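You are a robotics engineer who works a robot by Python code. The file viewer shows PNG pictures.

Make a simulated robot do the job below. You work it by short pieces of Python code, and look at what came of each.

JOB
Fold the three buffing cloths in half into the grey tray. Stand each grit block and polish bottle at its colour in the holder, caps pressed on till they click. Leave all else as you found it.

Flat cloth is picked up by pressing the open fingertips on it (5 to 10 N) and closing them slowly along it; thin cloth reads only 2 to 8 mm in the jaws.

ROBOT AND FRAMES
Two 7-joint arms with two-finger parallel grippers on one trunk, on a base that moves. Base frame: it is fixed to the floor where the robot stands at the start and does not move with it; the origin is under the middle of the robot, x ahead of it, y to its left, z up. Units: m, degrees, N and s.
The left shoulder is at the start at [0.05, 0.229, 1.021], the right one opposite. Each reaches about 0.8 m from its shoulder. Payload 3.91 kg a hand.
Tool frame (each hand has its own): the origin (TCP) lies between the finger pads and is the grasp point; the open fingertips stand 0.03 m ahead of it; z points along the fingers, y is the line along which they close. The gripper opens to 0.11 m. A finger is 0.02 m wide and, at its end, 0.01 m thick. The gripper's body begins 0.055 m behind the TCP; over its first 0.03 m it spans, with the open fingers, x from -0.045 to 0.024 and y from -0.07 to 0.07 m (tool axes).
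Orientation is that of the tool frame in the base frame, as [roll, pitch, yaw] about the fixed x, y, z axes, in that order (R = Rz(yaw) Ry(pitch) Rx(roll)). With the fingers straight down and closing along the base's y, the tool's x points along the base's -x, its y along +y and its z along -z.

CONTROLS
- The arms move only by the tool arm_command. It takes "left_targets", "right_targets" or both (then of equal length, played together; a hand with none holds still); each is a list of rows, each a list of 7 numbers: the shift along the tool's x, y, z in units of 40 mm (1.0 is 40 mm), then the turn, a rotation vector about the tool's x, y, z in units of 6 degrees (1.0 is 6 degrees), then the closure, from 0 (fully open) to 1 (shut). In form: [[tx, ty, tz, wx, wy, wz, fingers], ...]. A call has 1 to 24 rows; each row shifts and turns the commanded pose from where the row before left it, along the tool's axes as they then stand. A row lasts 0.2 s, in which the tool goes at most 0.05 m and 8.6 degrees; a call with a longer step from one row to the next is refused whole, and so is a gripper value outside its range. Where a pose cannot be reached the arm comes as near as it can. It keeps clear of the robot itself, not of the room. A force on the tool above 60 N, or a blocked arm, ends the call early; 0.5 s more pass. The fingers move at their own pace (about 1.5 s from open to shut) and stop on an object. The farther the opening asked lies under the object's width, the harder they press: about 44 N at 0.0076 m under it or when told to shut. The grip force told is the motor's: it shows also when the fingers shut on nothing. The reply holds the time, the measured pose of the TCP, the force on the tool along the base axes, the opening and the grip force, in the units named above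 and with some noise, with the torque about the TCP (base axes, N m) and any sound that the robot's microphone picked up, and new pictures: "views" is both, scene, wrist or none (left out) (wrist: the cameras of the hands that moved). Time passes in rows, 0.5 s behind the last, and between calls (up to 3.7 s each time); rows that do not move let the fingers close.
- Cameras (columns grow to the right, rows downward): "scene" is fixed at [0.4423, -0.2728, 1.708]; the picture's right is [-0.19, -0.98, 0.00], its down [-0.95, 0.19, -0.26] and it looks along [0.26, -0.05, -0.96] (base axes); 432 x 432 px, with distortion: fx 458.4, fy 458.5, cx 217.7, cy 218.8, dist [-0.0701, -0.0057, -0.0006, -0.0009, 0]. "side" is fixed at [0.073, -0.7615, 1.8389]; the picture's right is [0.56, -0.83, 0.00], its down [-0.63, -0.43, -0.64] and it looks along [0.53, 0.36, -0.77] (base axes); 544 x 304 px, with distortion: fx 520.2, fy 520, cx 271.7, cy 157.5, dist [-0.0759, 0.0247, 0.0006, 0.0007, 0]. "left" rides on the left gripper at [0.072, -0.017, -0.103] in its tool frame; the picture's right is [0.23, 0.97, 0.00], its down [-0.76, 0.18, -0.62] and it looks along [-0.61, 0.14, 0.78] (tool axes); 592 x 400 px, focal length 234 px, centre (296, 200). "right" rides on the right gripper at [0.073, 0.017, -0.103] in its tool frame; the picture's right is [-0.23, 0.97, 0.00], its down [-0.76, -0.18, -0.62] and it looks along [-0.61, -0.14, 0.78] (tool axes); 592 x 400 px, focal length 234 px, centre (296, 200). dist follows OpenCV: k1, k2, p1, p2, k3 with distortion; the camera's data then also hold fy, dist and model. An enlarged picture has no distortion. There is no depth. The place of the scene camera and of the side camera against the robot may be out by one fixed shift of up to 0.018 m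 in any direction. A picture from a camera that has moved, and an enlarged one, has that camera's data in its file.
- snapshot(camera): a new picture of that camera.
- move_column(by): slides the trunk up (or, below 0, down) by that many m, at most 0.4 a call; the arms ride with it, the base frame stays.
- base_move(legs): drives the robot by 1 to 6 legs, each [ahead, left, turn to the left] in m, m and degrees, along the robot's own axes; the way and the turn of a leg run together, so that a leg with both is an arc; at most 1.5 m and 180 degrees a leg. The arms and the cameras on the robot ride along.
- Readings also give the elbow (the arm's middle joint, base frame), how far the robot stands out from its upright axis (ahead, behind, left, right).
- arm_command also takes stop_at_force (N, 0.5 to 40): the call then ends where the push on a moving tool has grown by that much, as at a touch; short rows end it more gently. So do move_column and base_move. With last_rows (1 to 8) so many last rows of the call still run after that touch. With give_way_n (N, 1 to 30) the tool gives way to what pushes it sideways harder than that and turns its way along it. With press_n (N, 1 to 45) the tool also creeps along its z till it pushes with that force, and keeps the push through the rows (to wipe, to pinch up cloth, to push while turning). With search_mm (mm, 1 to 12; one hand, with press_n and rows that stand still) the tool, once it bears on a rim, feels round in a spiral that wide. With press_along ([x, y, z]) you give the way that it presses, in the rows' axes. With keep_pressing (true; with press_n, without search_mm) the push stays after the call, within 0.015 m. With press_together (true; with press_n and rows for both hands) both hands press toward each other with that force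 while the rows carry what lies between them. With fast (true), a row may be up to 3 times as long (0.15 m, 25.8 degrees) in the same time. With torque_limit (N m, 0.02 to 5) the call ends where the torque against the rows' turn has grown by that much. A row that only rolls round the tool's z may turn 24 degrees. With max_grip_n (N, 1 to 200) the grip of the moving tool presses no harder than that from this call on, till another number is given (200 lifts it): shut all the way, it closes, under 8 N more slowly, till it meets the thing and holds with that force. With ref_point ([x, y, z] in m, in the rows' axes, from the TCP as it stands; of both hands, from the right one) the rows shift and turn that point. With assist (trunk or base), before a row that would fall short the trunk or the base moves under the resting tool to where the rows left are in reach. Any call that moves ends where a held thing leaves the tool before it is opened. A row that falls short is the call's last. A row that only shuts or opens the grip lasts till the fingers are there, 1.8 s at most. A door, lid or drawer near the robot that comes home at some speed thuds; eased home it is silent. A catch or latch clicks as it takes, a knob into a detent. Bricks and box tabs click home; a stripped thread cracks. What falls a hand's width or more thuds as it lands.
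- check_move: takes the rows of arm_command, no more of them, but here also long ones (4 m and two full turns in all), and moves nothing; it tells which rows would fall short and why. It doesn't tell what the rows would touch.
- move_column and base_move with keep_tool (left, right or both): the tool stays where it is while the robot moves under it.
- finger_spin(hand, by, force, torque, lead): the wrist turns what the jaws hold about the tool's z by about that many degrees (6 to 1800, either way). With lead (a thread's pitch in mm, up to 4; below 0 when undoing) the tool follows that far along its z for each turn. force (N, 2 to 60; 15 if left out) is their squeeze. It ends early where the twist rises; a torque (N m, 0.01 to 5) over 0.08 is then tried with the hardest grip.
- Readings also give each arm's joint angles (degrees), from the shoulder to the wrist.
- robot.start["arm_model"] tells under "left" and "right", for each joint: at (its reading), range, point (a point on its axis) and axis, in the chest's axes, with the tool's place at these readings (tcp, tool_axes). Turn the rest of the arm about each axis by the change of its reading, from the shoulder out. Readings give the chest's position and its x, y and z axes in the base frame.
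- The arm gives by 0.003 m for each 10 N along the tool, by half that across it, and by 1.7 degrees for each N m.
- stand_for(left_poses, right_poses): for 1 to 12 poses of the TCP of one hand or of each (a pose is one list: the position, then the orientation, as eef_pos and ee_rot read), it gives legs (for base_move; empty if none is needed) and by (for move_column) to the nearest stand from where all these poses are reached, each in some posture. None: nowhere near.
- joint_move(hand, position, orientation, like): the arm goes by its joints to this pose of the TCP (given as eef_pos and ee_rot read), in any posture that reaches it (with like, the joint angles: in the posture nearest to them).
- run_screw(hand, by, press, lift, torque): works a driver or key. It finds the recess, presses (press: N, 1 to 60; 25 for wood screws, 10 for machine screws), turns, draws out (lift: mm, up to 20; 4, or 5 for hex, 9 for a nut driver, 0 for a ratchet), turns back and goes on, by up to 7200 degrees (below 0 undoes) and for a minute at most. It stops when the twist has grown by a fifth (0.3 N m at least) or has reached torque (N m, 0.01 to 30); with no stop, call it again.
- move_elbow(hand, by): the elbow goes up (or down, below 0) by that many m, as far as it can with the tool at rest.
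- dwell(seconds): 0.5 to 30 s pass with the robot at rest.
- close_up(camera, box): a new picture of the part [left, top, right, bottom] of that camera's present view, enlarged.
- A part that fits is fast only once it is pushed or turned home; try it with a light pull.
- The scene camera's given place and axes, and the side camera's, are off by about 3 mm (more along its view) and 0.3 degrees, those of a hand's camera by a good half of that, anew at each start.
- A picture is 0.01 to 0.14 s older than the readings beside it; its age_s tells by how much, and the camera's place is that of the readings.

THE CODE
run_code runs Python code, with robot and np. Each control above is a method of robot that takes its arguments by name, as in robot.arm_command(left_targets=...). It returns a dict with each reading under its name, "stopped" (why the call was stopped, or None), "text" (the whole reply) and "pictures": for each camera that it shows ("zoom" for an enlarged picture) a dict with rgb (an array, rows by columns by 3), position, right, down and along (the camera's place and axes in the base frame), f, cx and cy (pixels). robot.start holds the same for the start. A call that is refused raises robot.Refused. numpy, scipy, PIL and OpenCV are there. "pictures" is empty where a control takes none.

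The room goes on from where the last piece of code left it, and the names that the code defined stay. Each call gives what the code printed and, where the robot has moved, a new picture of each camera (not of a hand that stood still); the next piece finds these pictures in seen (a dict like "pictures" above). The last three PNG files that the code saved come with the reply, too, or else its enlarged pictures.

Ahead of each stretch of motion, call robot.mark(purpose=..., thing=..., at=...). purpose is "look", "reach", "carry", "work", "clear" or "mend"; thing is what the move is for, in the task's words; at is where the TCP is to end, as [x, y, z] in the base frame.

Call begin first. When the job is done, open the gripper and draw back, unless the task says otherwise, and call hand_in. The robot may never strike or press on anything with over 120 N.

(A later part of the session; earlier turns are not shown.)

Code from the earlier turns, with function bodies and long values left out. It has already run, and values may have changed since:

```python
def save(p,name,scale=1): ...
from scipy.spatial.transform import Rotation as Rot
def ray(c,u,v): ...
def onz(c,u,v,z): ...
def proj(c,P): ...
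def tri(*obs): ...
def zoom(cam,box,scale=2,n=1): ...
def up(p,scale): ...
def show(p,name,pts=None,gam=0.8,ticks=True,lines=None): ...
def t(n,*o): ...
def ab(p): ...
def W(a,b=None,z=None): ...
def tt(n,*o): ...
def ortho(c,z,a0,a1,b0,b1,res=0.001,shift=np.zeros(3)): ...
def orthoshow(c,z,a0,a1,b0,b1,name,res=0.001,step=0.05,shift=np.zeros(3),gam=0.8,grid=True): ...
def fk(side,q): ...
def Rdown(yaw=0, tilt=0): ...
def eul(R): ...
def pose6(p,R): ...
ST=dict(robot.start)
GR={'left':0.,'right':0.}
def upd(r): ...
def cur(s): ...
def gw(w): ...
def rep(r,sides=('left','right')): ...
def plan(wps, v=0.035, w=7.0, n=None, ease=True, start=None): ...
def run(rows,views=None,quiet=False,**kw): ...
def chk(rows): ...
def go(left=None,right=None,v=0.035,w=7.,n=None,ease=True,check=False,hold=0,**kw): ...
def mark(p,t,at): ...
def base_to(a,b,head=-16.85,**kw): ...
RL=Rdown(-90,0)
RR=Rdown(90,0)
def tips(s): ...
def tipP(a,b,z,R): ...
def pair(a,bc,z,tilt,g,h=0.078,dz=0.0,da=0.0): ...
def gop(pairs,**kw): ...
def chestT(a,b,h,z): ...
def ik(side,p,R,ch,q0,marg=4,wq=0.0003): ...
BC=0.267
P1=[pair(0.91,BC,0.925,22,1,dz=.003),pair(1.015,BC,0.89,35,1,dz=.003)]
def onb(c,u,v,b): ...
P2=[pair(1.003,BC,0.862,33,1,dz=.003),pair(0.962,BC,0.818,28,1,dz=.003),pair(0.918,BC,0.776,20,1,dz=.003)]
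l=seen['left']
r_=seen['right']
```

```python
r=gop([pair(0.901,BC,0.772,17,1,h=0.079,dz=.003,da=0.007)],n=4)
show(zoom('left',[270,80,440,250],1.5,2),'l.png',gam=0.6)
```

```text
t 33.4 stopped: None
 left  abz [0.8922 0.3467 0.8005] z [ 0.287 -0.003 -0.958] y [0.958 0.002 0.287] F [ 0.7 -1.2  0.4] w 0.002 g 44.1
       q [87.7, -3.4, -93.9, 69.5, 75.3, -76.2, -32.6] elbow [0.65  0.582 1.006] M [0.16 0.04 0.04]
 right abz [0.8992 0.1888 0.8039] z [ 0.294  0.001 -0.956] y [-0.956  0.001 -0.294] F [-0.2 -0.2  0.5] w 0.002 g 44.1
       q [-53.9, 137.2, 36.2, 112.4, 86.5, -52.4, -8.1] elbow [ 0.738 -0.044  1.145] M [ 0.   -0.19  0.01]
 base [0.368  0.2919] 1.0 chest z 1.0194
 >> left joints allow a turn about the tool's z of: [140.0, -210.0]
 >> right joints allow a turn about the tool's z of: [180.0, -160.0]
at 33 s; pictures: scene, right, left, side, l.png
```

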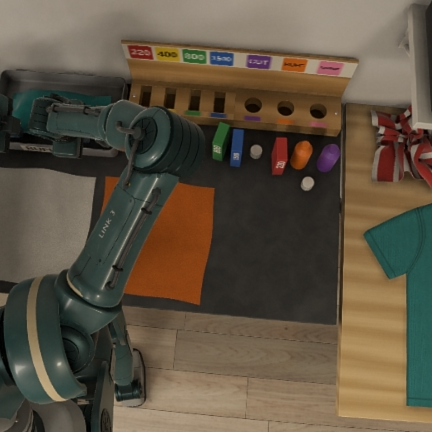

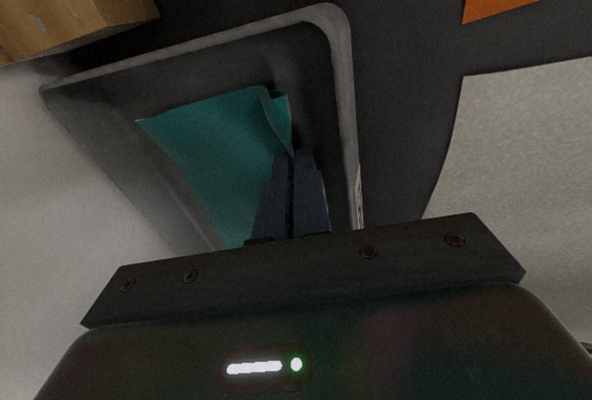

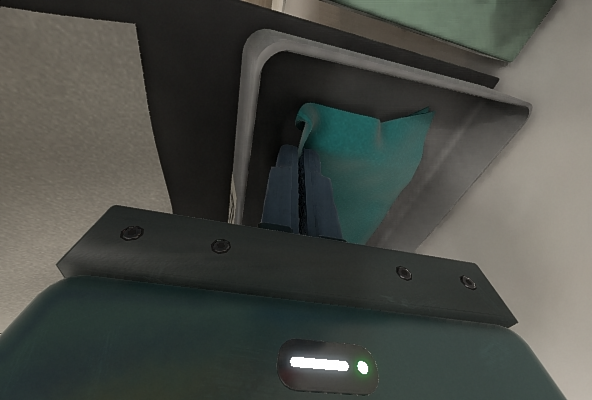

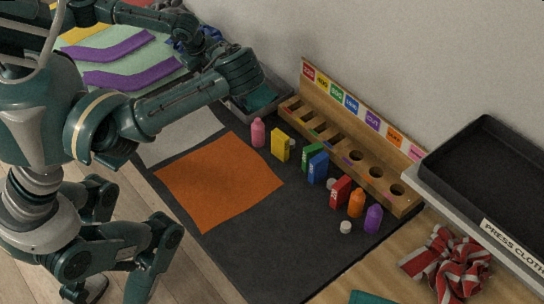

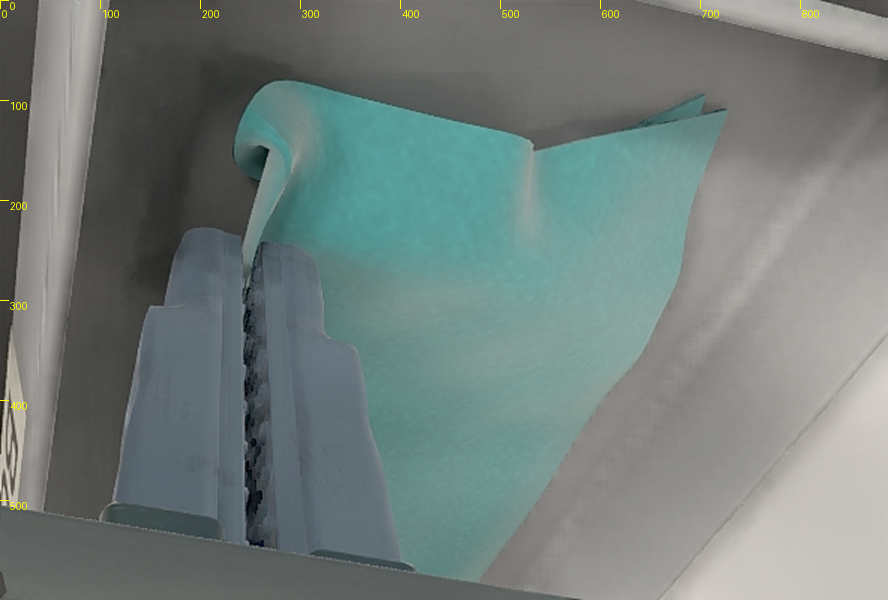

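```python
def still(g,n,sides=('left','right')):return {s:[[0,0,0,0,0,0,float(g)]]*n for s in sides}
mark('clear','teal buffing cloth',tipP(0.885,BC+.079,0.825,Rdown(-90,17)))
r=run(still(gw(0.016),1),quiet=True)
print(ST['left_width'],ST['right_width'],ST['left_force'],ST['right_force'])
r=gop([pair(0.887,BC,0.82,17,gw(0.016),h=0.079,dz=.003,da=0.007)],n=4,quiet=True)
mark('reach','white buffing cloth',W(0.697,0.364,0.788))
PW=[pair(0.81,0.275,0.845,8,gw(0.035),h=0.08,dz=.003),pair(0.697,0.284,0.785,0,gw(0.045),h=0.08,dz=.003)]
r=gop(PW,v=0.028)
show(zoom('side',[180,35,320,130],2,2),'d.png')
```

```text
0.016 0.016 [0.3, -1.3, 0.4] [-0.5, 0.3, -0.7]
t 37.8 stopped: None
 left  abz [0.6968 0.3645 0.8144] z [-0.003  0.002 -1.   ] y [ 1.    -0.001 -0.003] F [ 0.1 -0.1 -0.1] w 0.0439 g 0.0
       q [89.4, 11.2, -92.2, 109.1, 88.9, -88.1, -9.9] elbow [0.627 0.657 1.015] M [ 0.    0.03 -0.01]
 right abz [0.6972 0.2046 0.8176] z [-0.002  0.002 -1.   ] y [-1.     0.001  0.002] F [-0.5 -0.  -0.1] w 0.0439 g 0.1
       q [-46.4, 137.7, 40.0, 140.9, 98.8, -56.0, 9.8] elbow [ 0.721 -0.046  1.172] M [ 0.01 -0.07  0.01]
 base [0.3679 0.2919] 1.0 chest z 1.0194
 >> left joints allow a turn about the tool's z of: [160.0, -180.0]
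 >> right joints allow a turn about the tool's z of: [160.0, -180.0]
at 38 s; pictures: scene, right, left, side, d.png
```

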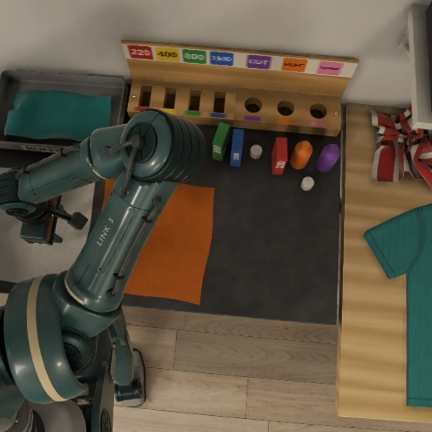

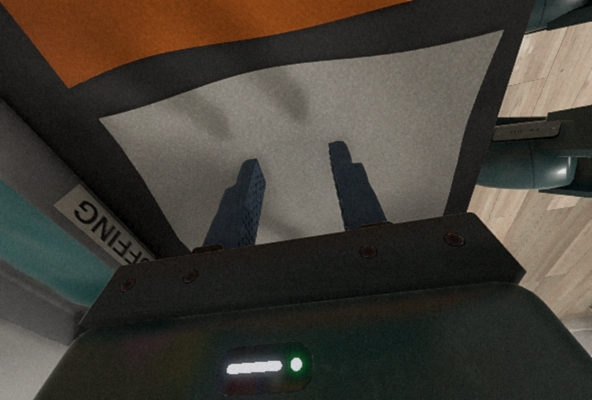

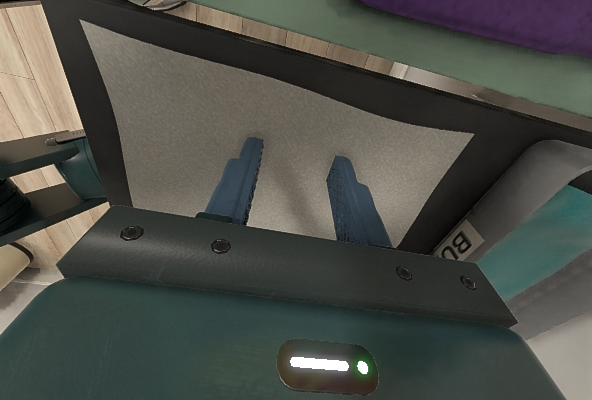

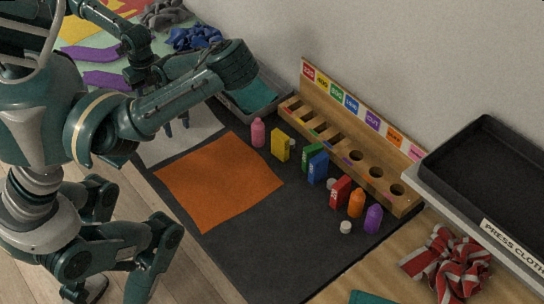

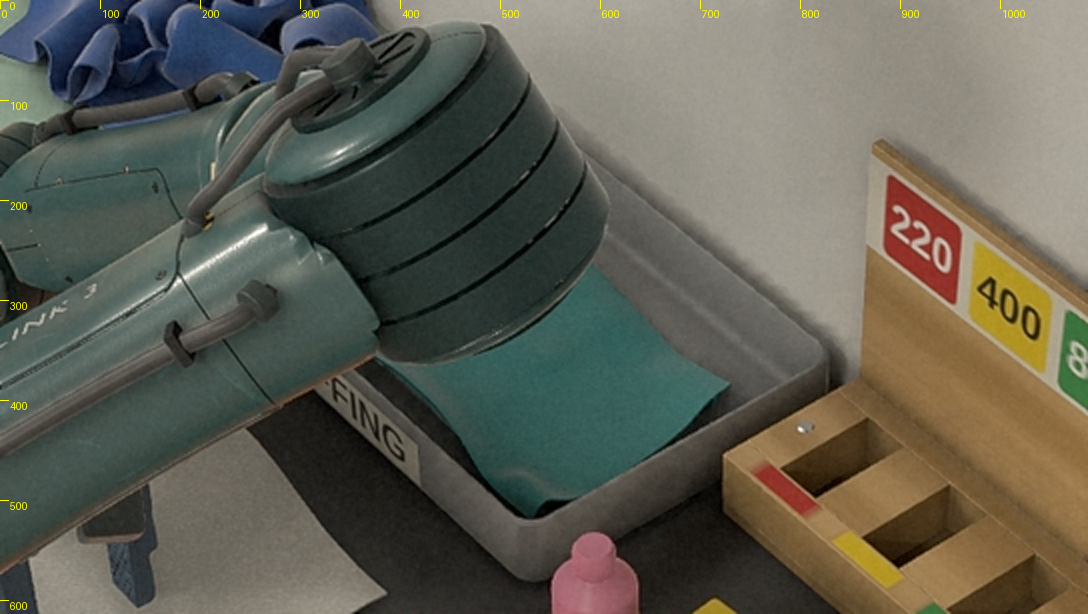

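```python
A=zoom('scene',[0,55,130,185],2,3);show(A,'s.png',gam=0.7)
orthoshow(A,.768,.86,1.08,.11,.44,'o.png',0.0004,0.02)
l=seen['left'];r_=seen['right']
for n,c,z,pts in (('L',l,.7585,[(79,19),(474,134),(122,150),(425,210)]),('R',r_,.762,[(99,118),(503,30),(158,205),(468,130)])):
    for u,v in pts:print(n,u,v,ab(onz(c,u,v,z)))
```

```text
L 79 19 [0.5666 0.4082 0.7585]
L 474 134 [0.8181 0.4006 0.7585]
L 122 150 [0.5719 0.3301 0.7585]
L 425 210 [0.8243 0.3289 0.7585]
R 99 118 [0.8235 0.1556 0.762 ]
R 503 30 [0.5715 0.1651 0.762 ]
R 158 205 [0.8295 0.2329 0.762 ]
R 468 130 [0.5779 0.2221 0.762 ]
at 38 s; pictures: s.png, o.png
```

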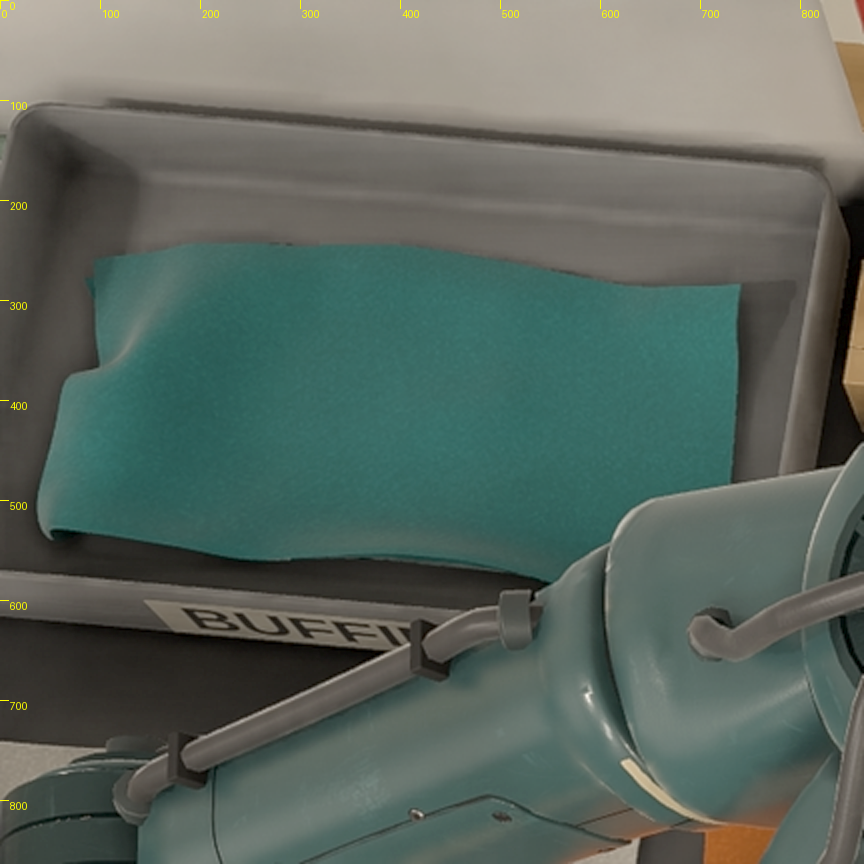

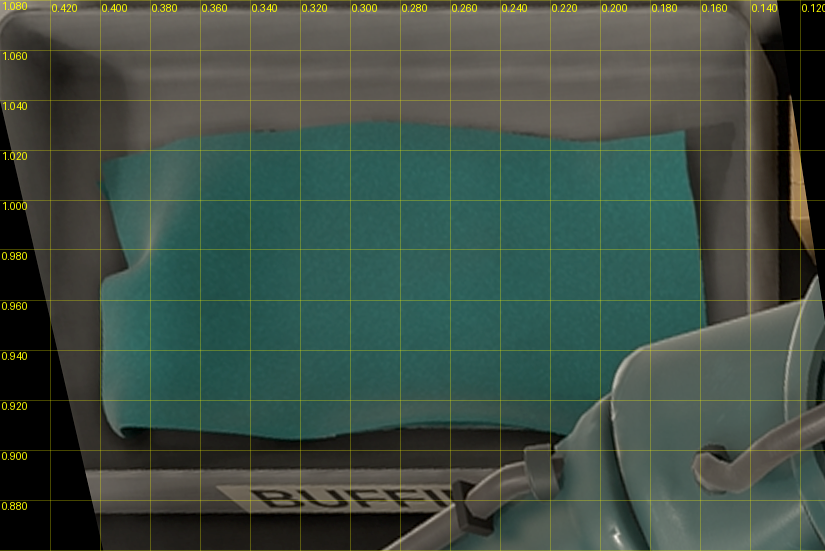

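```python
def pinch(name,aL,aR,bc,h=0.087):
    mark('reach',name,W(aL,bc+h,0.7885))
    r=go([(W(aL,bc+h,0.793),RL,None)],[(W(aR,bc-h,0.796),RR,None)],n=3,quiet=True)
    r=run(still(GR['left'],5),press_n=7,keep_pressing=True)
    if min(ST['left_force'][2],ST['right_force'][2])<4.5:
        print('not pressing yet');return
    mark('work',name,W(aL,bc+h,0.7885))
    rows=[[0,0,0,0,0,0,float(x)] for x in np.linspace(GR['left'],1,8)[1:]]+[[0,0,0,0,0,0,1.]]*2
    r=run({'left':rows,'right':rows},press_n=7)
    show(zoom('right',[215,70,375,200],1.5,2),'r.png',gam=0.6);show(zoom('left',[225,70,385,200],1.5,2),'l.png',gam=0.6)
r=go([(W(.696,.369,0.786),RL,None)],[(W(.701,.195,0.789),RR,None)],n=3,check=True)
if 'every row' in r['text']:pinch('white buffing cloth',0.696,0.701,0.282)
```

```text
check: 3 rows; every row is in reach
t 39.9 stopped: None
 left  abz [0.696  0.3686 0.7888] z [ 0.002  0.002 -1.   ] y [ 1.    -0.001  0.002] F [0.2 0.6 7.8] w 0.0439 g 0.0
       q [86.9, 11.8, -94.7, 109.3, 85.3, -86.1, -10.2] elbow [0.624 0.659 1.001] M [ 0.02  0.24 -0.02]
 right abz [0.7007 0.1949 0.7918] z [ 0.009 -0.002 -1.   ] y [-1.     0.001 -0.009] F [-0.4 -0.5  8.6] w 0.0439 g 0.1
       q [-49.6, 137.7, 36.0, 140.9, 91.1, -53.4, 12.2] elbow [ 0.729 -0.045  1.161] M [-0.14 -0.09 -0.01]
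 base [0.368  0.2919] 1.0 chest z 1.0196
 >> left joints allow a turn about the tool's z of: [160.0, -190.0]
 >> right joints allow a turn about the tool's z of: [160.0, -180.0]
t 41.1 stopped: stopped in row 2 (left hand): the held thing left the tool; the commanded pose is now the measured one
 left  abz [0.6945 0.3683 0.7892] z [-0.002  0.003 -1.   ] y [ 1.    -0.004 -0.002] F [-0.2  0.   0.5] w 0.0306 g 0.5
       q [86.9, 11.8, -94.6, 109.5, 85.5, -86.3, -10.1] elbow [0.625 0.659 1.001] M [ 0.    0.03 -0.01]
 right abz [0.7019 0.1951 0.7922] z [ 0.009 -0.007 -1.   ] y [-1.    -0.001 -0.009] F [-0.2  0.1  0.2] w 0.0303 g 0.1
       q [-49.5, 138.0, 36.2, 140.7, 91.6, -53.6, 11.9] elbow [ 0.73  -0.043  1.161] M [-0.03 -0.08  0.01]
 base [0.368  0.2919] 1.0 chest z 1.0192
 >> left joints allow a turn about the tool's z of: [160.0, -190.0]
 >> right joints allow a turn about the tool's z of: [160.0, -180.0]
 >> stopped in row 2 (left hand): the held thing left the tool; the commanded pose is now the measured one
at 41 s; pictures: scene, right, left, side, r.png, l.png
```

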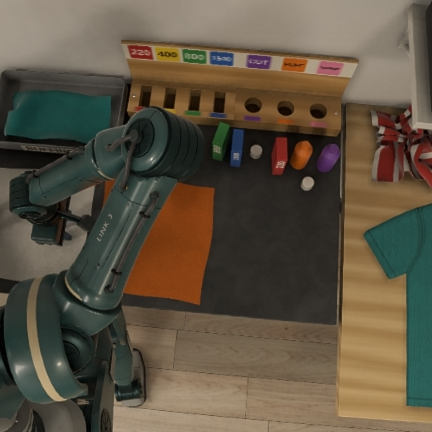

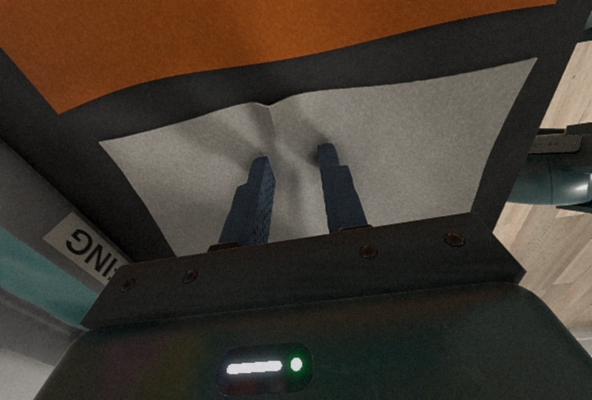

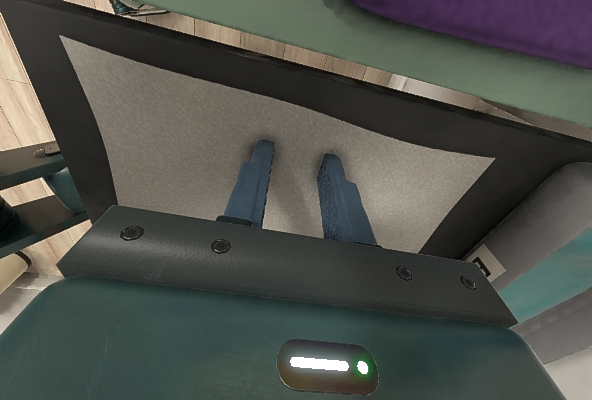

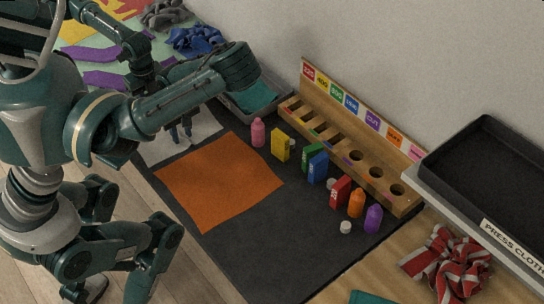

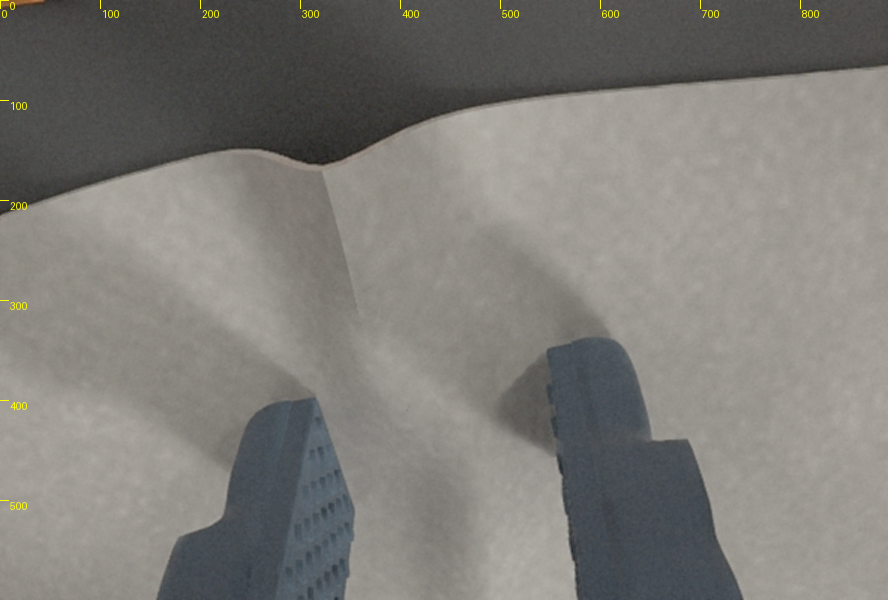

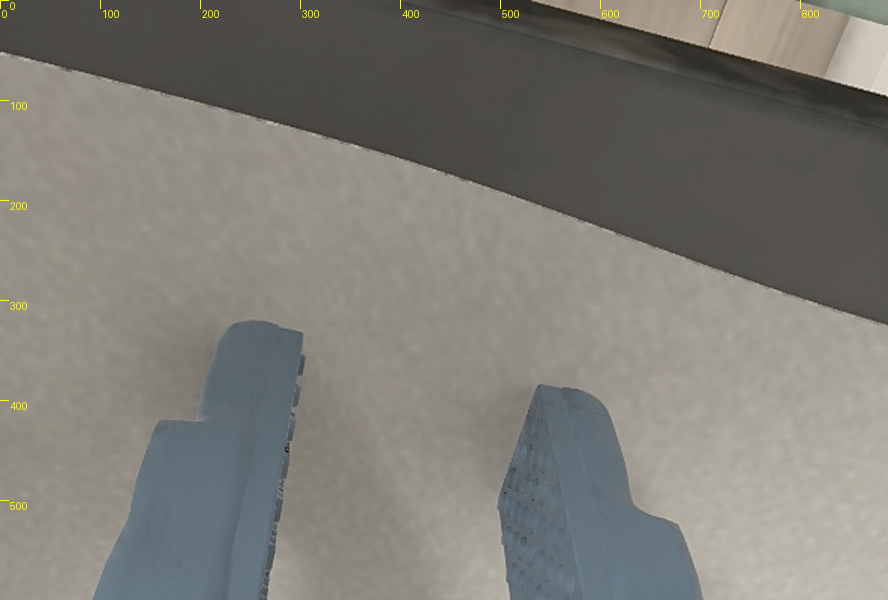

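```python
l=seen['left'];r_=seen['right']
for n,c,z,pts in (('L',l,.7585,[(60,35),(495,157)]),('R',r_,.762,[(99,141),(537,57)])):
    for u,v in pts:print(n,u,v,ab(onz(c,u,v,z)))
show(up(l,2),'l.png',gam=1.2)
```

```text
L 60 35 [0.5719 0.4083 0.7585]
L 495 157 [0.8174 0.3994 0.7585]
R 99 141 [0.8179 0.1548 0.762 ]
R 537 57 [0.5757 0.1654 0.762 ]
at 41 s; pictures: l.png
```

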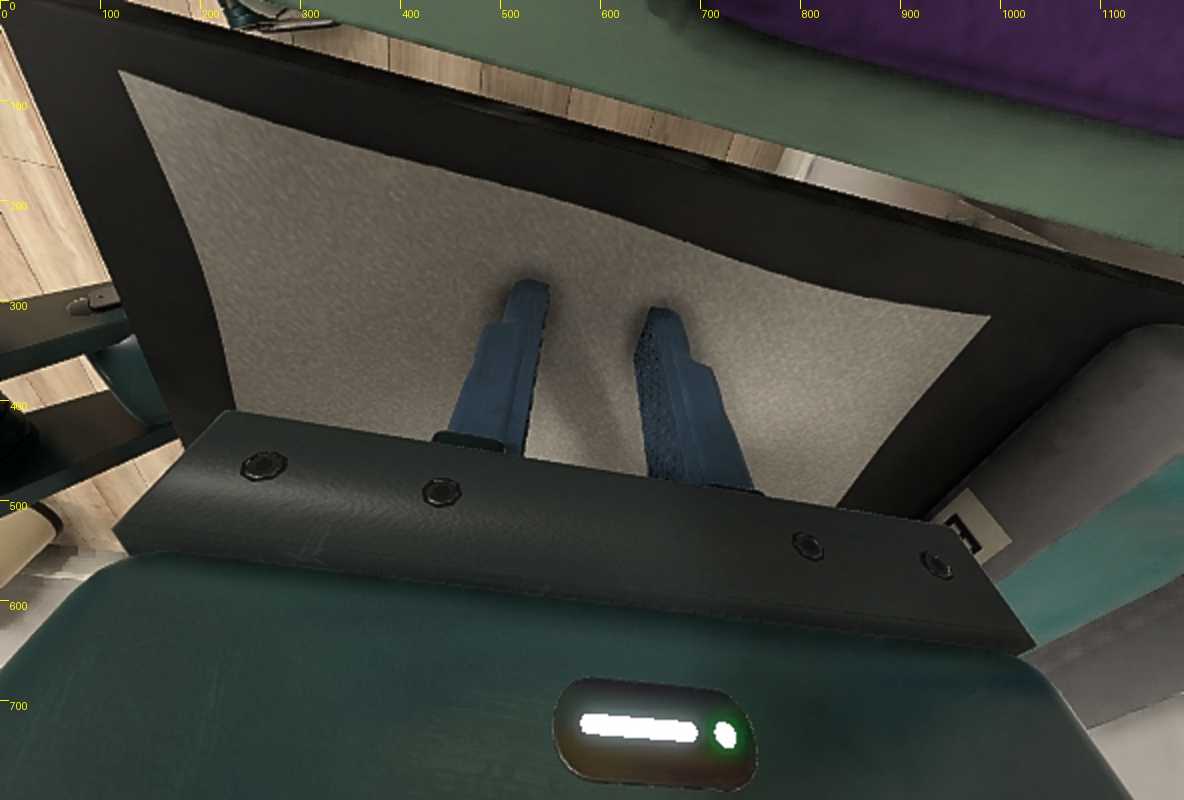

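```python
GR['left']=gw(0.0306);GR['right']=gw(0.0303)
mark('work','white buffing cloth',W(0.696,0.369,0.7885))
rows=plan({'left':[(W(0.695,0.3685,0.7885),Rdown(-90,-0.8),None)],'right':[(cur('right')[0],None,None)]},n=1)
for s in rows:rows[s]+=[[0,0,0,0,0,0,GR[s]]]*4
r=run(rows,press_n=7,keep_pressing=True)
```

```text
t 42.4 stopped: None
 left  abz [0.695  0.3684 0.7889] z [-0.01   0.002 -1.   ] y [ 1.    -0.004 -0.01 ] F [-3.1  0.7  7.1] w 0.0306 g 0.1
       q [86.8, 11.7, -94.5, 109.0, 85.9, -86.4, -10.6] elbow [0.625 0.658 1.   ] M [0.01 0.02 0.01]
 right abz [0.7018 0.1952 0.792 ] z [ 0.012 -0.007 -1.   ] y [-1.    -0.001 -0.012] F [ 0.5 -0.8  5.8] w 0.0303 g 1.4
       q [-49.6, 138.1, 36.1, 140.6, 91.4, -53.6, 12.1] elbow [ 0.729 -0.042  1.162] M [-0.08 -0.    0.02]
 base [0.3679 0.2919] 1.0 chest z 1.0194
 >> left joints allow a turn about the tool's z of: [160.0, -180.0]
 >> right joints allow a turn about the tool's z of: [160.0, -180.0]
at 42 s; pictures: scene, side
```

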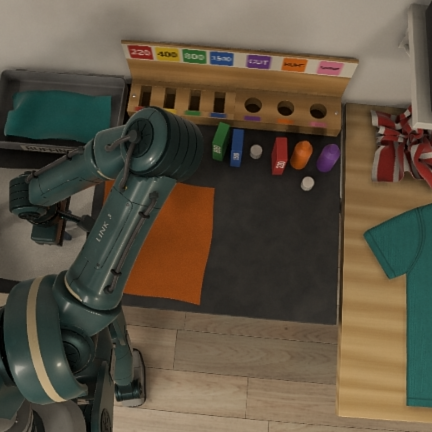

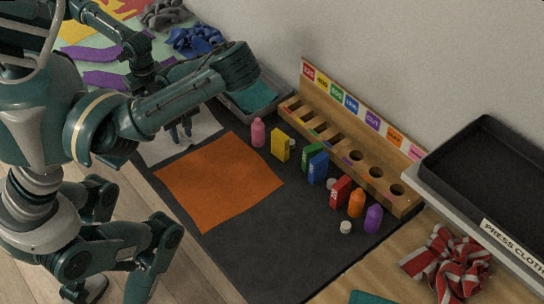

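```python
rows=[[0,0,0,0,0,0,float(x)] for x in np.linspace(GR['left'],1,8)[1:]]+[[0,0,0,0,0,0,1.]]*2
r=run({'left':rows,'right':rows},press_n=7)
show(zoom('right',[215,70,375,200],1.5,2),'r.png',gam=0.8);show(zoom('left',[225,70,385,200],1.5,2),'l.png',gam=0.8)
```

```text
t 45.1 stopped: None
 left  abz [0.6965 0.3683 0.7887] z [-0.009 -0.003 -1.   ] y [ 1.     0.001 -0.009] F [1.  0.1 8.8] w 0.002 g 43.7
       q [86.6, 11.8, -94.4, 108.8, 85.7, -86.2, -10.5] elbow [0.624 0.659 1.   ] M [ 0.04 -0.01 -0.02]
 right abz [0.703  0.1964 0.794 ] z [ 0.01   0.002 -1.   ] y [-1.    -0.004 -0.01 ] F [0.2 3.1 8.6] w 0.0024 g 44.1
       q [-49.2, 137.7, 36.2, 140.5, 91.9, -53.4, 11.3] elbow [ 0.728 -0.045  1.162] M [ 0.03 -0.11  0.01]
 base [0.368 0.292] 1.0 chest z 1.0193
 >> left joints allow a turn about the tool's z of: [160.0, -180.0]
 >> right joints allow a turn about the tool's z of: [160.0, -180.0]
at 45 s; pictures: scene, right, left, side, r.png, l.png
```

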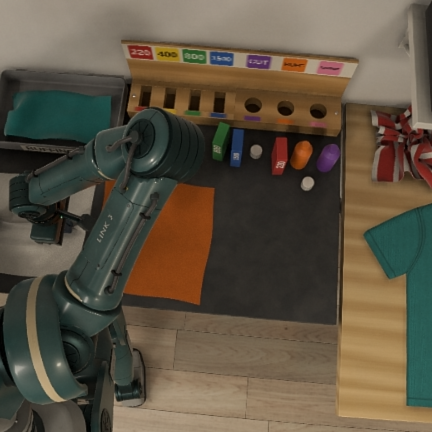

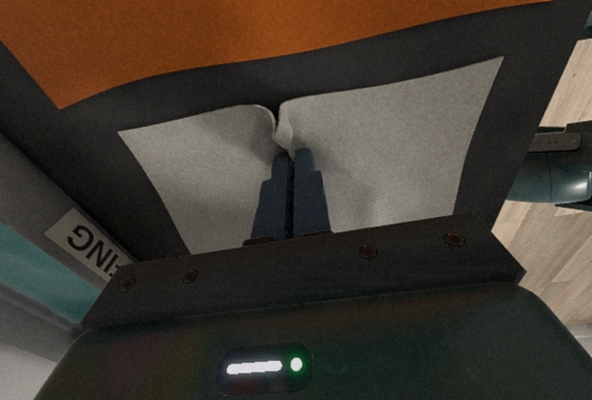

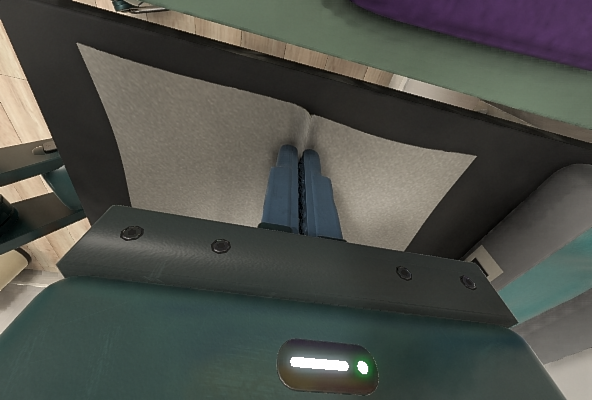

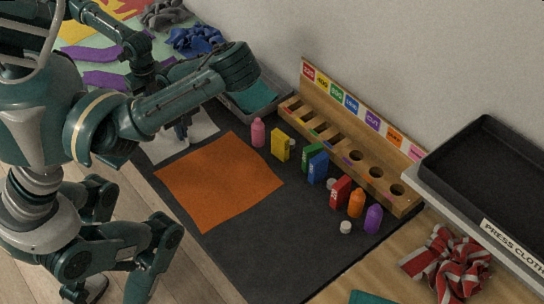

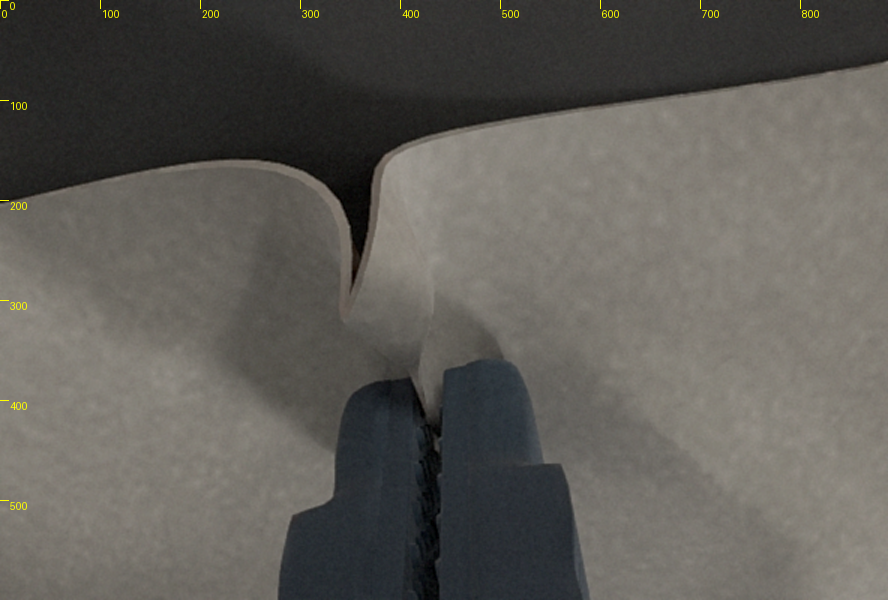

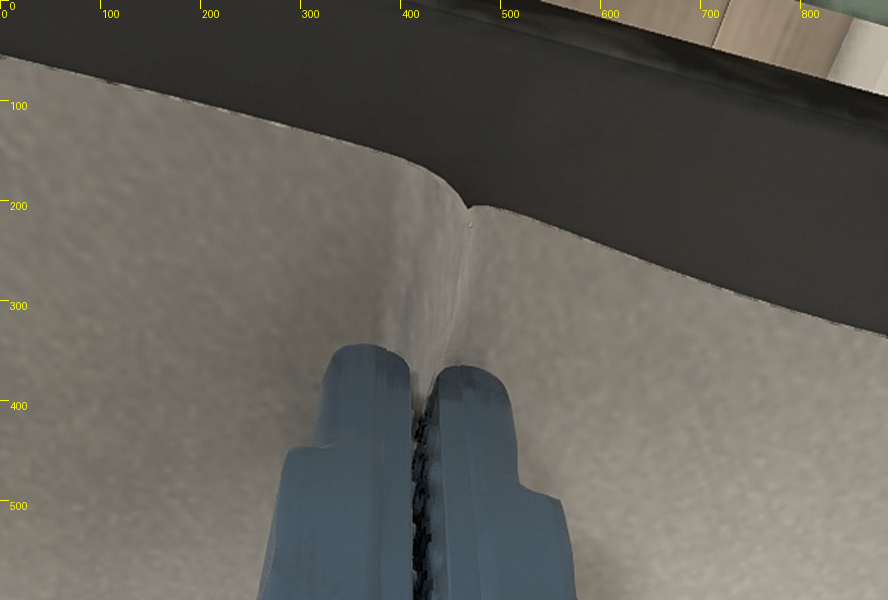

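```python
mark('carry','white buffing cloth',tipP(0.903,BC+.085,0.776,Rdown(-90,17)))
r=go([(W(0.697,0.367,0.835),RL,1)],[(W(0.702,0.197,0.839),RR,1)],v=0.015)
```

```text
t 46.6 stopped: None
 left  abz [0.6959 0.3672 0.8314] z [-0.005 -0.002 -1.   ] y [ 1.     0.001 -0.005] F [ 0.1  0.1 -0.2] w 0.002 g 43.7
       q [90.3, 11.8, -89.9, 109.6, 90.7, -90.1, -10.0] elbow [0.625 0.66  1.021] M [-0.02  0.01 -0.02]
 right abz [0.7016 0.1965 0.8366] z [-0.005 -0.01  -1.   ] y [-1.     0.008  0.005] F [-0.7  0.5  0. ] w 0.002 g 43.5
       q [-42.0, 135.4, 39.7, 140.6, 103.8, -58.9, 5.5] elbow [ 0.707 -0.061  1.18 ] M [-0.07 -0.09  0.  ]
 base [0.368  0.2919] 1.0 chest z 1.0192
 >> left joints allow a turn about the tool's z of: [160.0, -180.0]
 >> right joints allow a turn about the tool's z of: [170.0, -180.0]
at 47 s; pictures: scene, right, left, side
```

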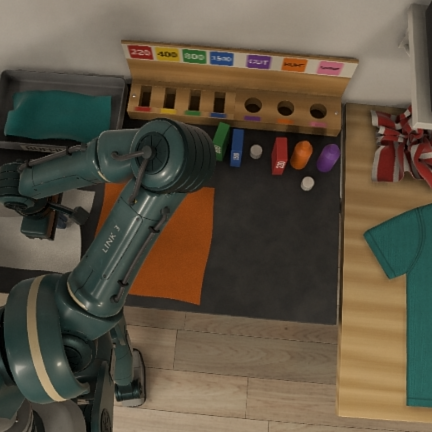

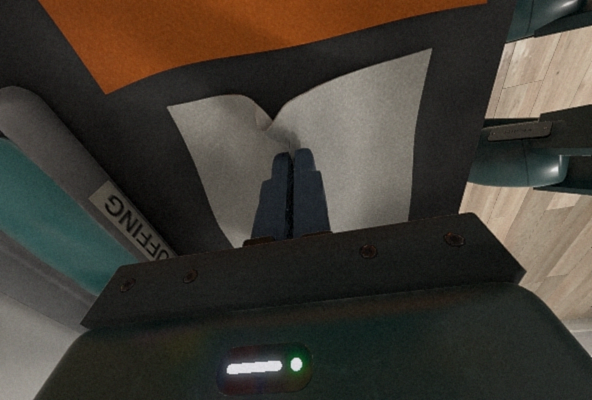

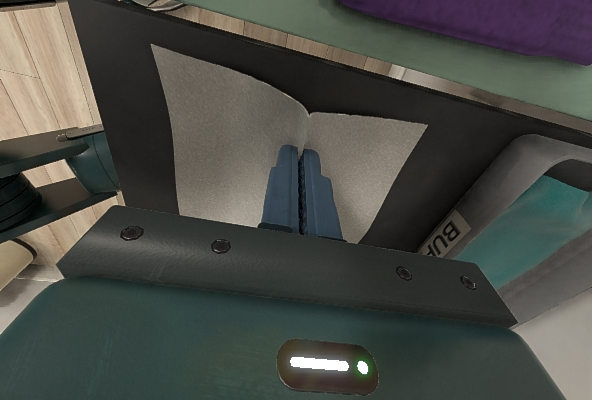

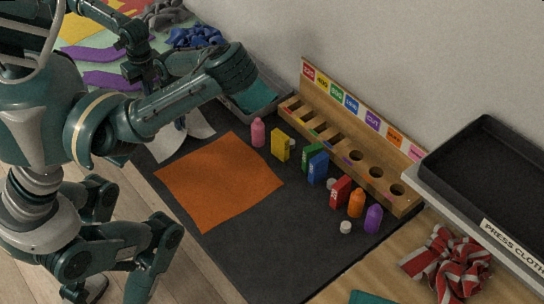

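```python
H=0.0845
P1=[pair(0.712,0.28,0.895,0,1,h=H,dz=.003,da=.004),pair(0.79,0.273,0.935,8,1,h=H,dz=.003,da=.003),pair(0.92,BC,0.932,23,1,h=H,dz=.003,da=.003),pair(1.016,BC,0.902,35,1,h=H,dz=.003,da=.003)]
r=gop(P1,v=0.022,w=5,check=True)
if 'every row' in r['text']:
    r=gop(P1,v=0.022,w=5)
```

```text
check: 20 rows; every row is in reach
t 51.1 stopped: None
 left  abz [0.9995 0.3511 0.9266] z [ 0.574  0.003 -0.819] y [ 0.819 -0.001  0.574] F [ 1.  -1.8  0.6] w 0.002 g 44.2
       q [97.0, -12.0, -88.3, 47.2, 70.6, -69.1, -44.8] elbow [0.654 0.535 1.055] M [0.25 0.19 0.14]
 right abz [1.0018 0.183  0.9289] z [ 0.574  0.009 -0.819] y [-0.819 -0.003 -0.574] F [-1.1  0.3 -0.9] w 0.002 g 43.9
       q [-45.6, 137.6, 40.2, 100.1, 84.2, -54.9, -17.4] elbow [ 0.72  -0.048  1.174] M [-0.04 -0.15 -0.02]
 base [0.3679 0.2919] 1.0 chest z 1.0187
 >> left joints allow a turn about the tool's z of: [120.0, -220.0]
 >> right joints allow a turn about the tool's z of: [190.0, -150.0]
at 51 s; pictures: scene, right, left, side
```

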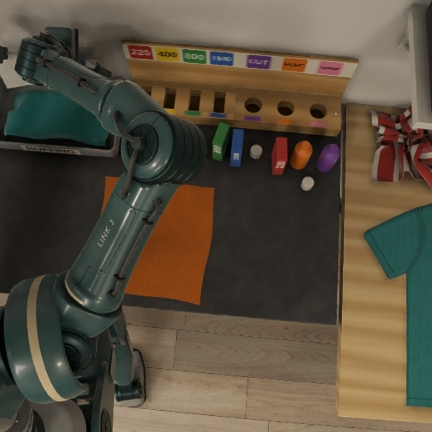

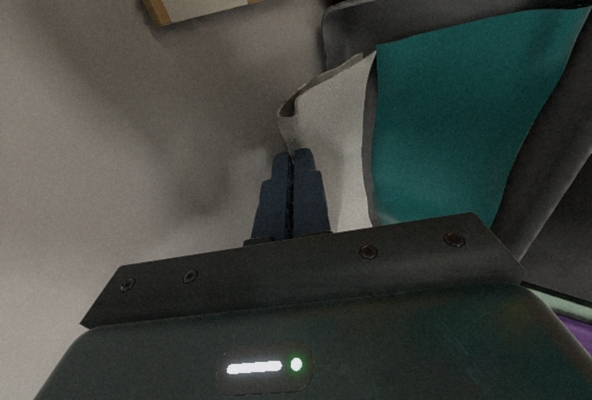

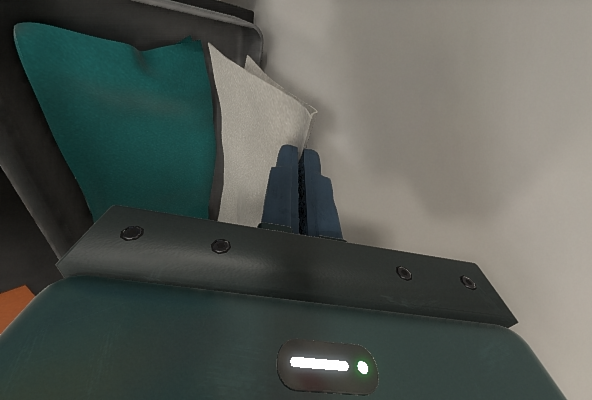

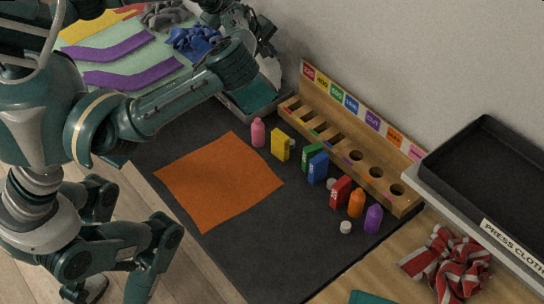

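```python
mark('work','white buffing cloth',tipP(0.902,BC+H,0.778,Rdown(-90,17)))
def lay(z0=0.0,aend=0.902):
    return [pair(0.995,BC,0.874+z0,33,1,h=H,dz=.003,da=.004),pair(0.953,BC,0.833+z0,28,1,h=H,dz=.003,da=.005),pair(0.919,BC,0.797+z0,21,1,h=H,dz=.003,da=.006),pair(aend,BC,0.778+z0,17,1,h=H,dz=.003,da=.006)]
r=gop(lay(),v=0.012,w=4)
show(zoom('left',[250,60,460,250],1.5,2),'l.png',gam=0.8);show(zoom('right',[110,60,340,250],1.5,2),'r.png',gam=0.7)
```

```text
t 54.8 stopped: None
 left  abz [0.8927 0.3521 0.8066] z [ 0.294  0.003 -0.956] y [ 0.956 -0.004  0.294] F [ 0.8 -0.8  0.3] w 0.002 g 44.0
       q [88.9, -2.6, -94.3, 70.4, 75.9, -76.2, -32.7] elbow [0.65  0.586 1.011] M [0.13 0.06 0.03]
 right abz [0.8995 0.1824 0.8102] z [ 0.291 -0.005 -0.957] y [-0.957  0.003 -0.291] F [-0.9  0.1 -0.5] w 0.002 g 44.2
       q [-52.6, 136.0, 36.2, 112.6, 87.6, -53.6, -9.8] elbow [ 0.734 -0.05   1.146] M [-0.01 -0.19  0.01]
 base [0.368  0.2919] 1.0 chest z 1.0186
 >> left joints allow a turn about the tool's z of: [140.0, -210.0]
 >> right joints allow a turn about the tool's z of: [180.0, -160.0]
at 55 s; pictures: scene, right, left, side, l.png, r.png
```

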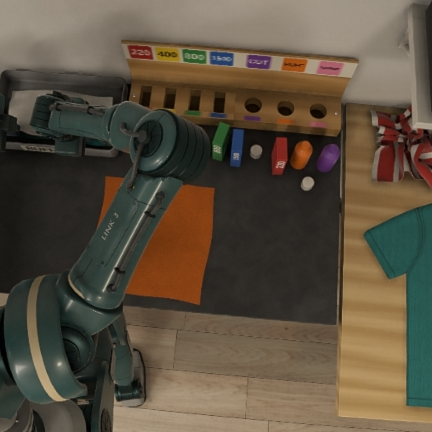

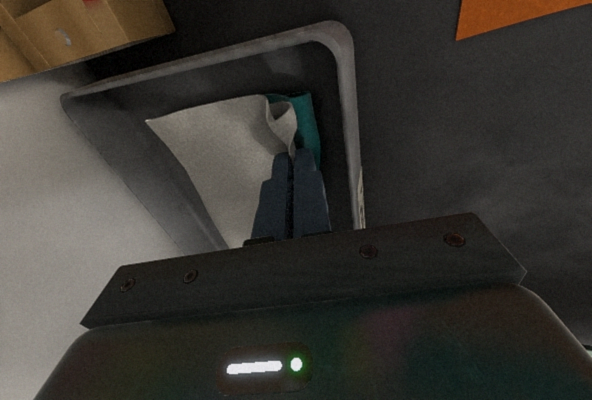

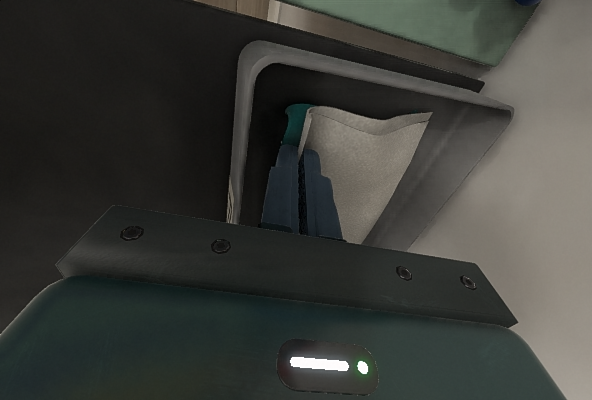

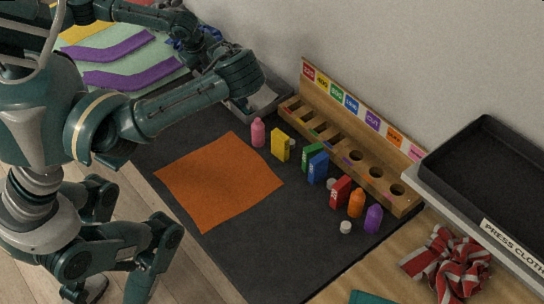

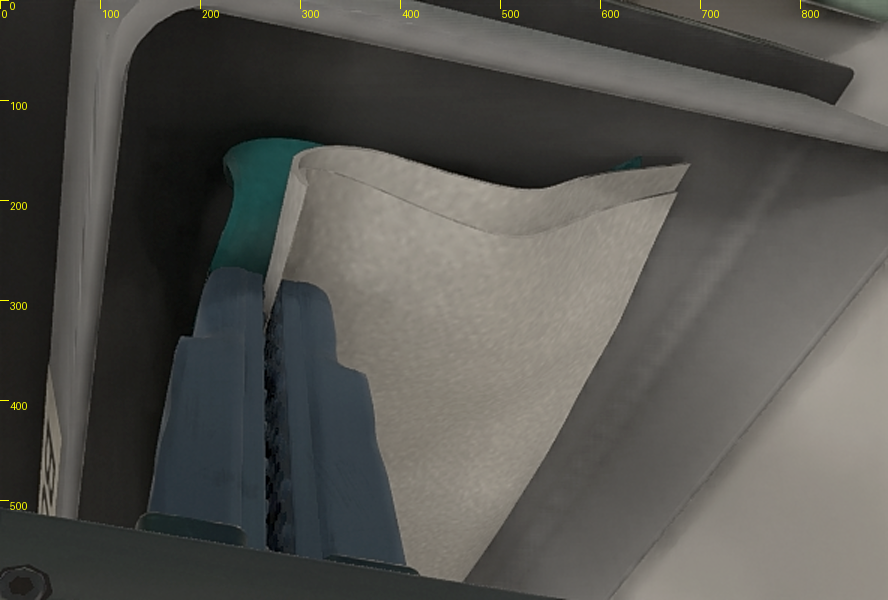

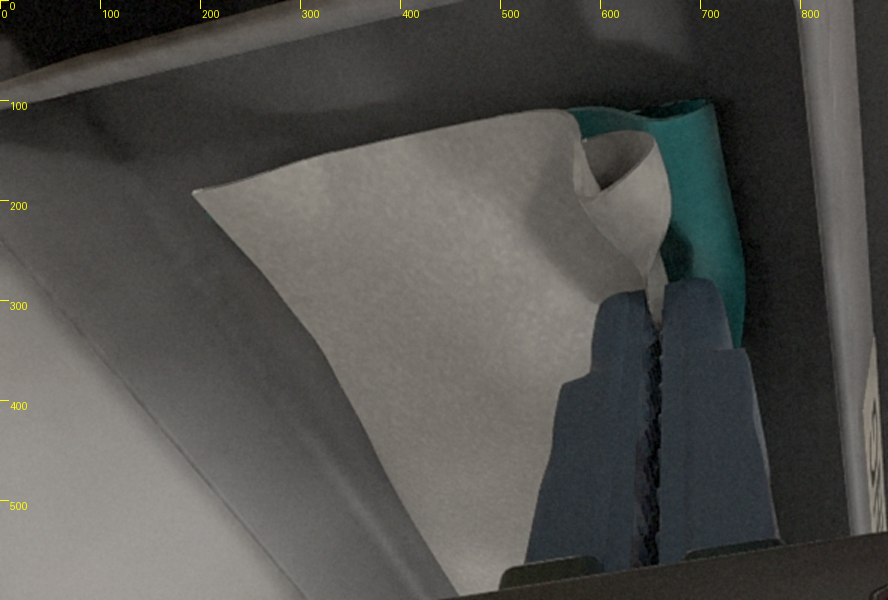

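```python
def robT():
    x,y,h=ST['robot x, y, heading'];return np.array([x,y,0.]),Rot.from_euler('z',h,degrees=True).as_matrix()
def before(p,R,a,b,head=-16.85):
    # where a pose must be now so that it arrives at (p,R) once the base stands at (a,b,head)
    o,Q=robT();Q1=Rot.from_euler('z',head,degrees=True).as_matrix();M=Q@Q1.T
    return o+M@(p-W(a,b,0)),M@R
mark('clear','white buffing cloth',tipP(0.885,BC+H,0.825,Rdown(-90,17)))
r=run(still(gw(0.016),1),quiet=True)
pl=before(W(0.70,0.108,0.90),RL,0.365,0.185);pr=before(W(0.70,-0.085,0.93),RR,0.365,0.185)
print(ab(pl[0]),ab(pr[0]))
P=[pair(0.889,BC,0.822,17,gw(0.016),h=H,dz=.003,da=0.006),pair(0.84,BC,0.865,10,gw(0.03),h=H,dz=.003,da=0.006),((pl[0],pl[1],gw(0.05)),(pr[0],pr[1],gw(0.05)))]
r=gop(P,v=0.022,check=True)
if 'every row' in r['text']:r=gop(P,v=0.022)
ch=chestT(0.365,0.185,0,1.02)
qr,e=ik('right',W(0.70,-0.064,0.90),RR,ch,np.array([100,30,-95,110,95,-85,0.]),wq=0.001);print(qr.round(),e)
q0=np.array(ST['right_joint angles'])
for k in np.linspace(0,1,9):
    p,R,pts=fk('right',q0+(qr-q0)*k)
    print(round(k,2),ab(ch[0]+ch[1]@p).round(3),ab(ch[1]@R[:,2]).round(2),'elbow',ab(ch[0]+ch[1]@pts[3]).round(2))
```

```text
[0.7105 0.3213 0.9   ] [0.7696 0.1376 0.93  ]
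check: 12 rows; every row is in reach
t 58.3 stopped: None
 left  abz [0.7108 0.3212 0.9006] z [-0.004  0.001 -1.   ] y [ 0.952  0.305 -0.003] F [-0.2  0.  -0.1] w 0.0486 g 0.1
       q [97.0, 2.5, -83.7, 99.8, 98.3, -95.4, 7.9] elbow [0.64  0.612 1.06 ] M [-0.01 -0.02 -0.01]
 right abz [0.7692 0.1373 0.9294] z [ 0.007  0.002 -1.   ] y [-0.951 -0.31  -0.007] F [-0.6  0.5 -0.1] w 0.051 g 0.1
       q [-29.3, 117.9, 42.3, 128.2, 114.6, -82.3, -36.9] elbow [ 0.653 -0.14   1.15 ] M [-0.06 -0.08  0.  ]
 base [0.368  0.2919] 1.0 chest z 1.0202
 >> left joints allow a turn about the tool's z of: [180.0, -200.0]
 >> right joints allow a turn about the tool's z of: [230.0, -140.0]
[105.  67. -91. 130. 103. -96. -27.] 5.6841217330278075e-06
0.0 [ 0.699 -0.083  0.929] [ 0.01  0.   -1.  ] elbow [ 0.5  -0.31  1.15]
0.12 [ 0.691 -0.128  0.933] [ 0.03  0.02 -1.  ] elbow [ 0.46 -0.33  1.14]
0.25 [ 0.682 -0.152  0.926] [ 0.05  0.07 -1.  ] elbow [ 0.43 -0.34  1.11]
0.38 [ 0.676 -0.156  0.914] [ 0.05  0.15 -0.99] elbow [ 0.42 -0.35  1.07]
0.5 [ 0.678 -0.143  0.901] [ 0.04  0.22 -0.97] elbow [ 0.43 -0.35  1.04]
0.62 [ 0.683 -0.118  0.893] [ 0.02  0.26 -0.97] elbow [ 0.45 -0.35  1.01]
0.75 [ 0.689 -0.092  0.891] [-0.01  0.24 -0.97] elbow [ 0.49 -0.35  1.01]
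0.88 [ 0.695 -0.071  0.893] [-0.02  0.15 -0.99] elbow [ 0.52 -0.34  1.02]
1.0 [ 0.7   -0.064  0.9  ] [ 0. -0. -1.] elbow [ 0.55 -0.32  1.06]
at 58 s; pictures: scene, right, left, side
```

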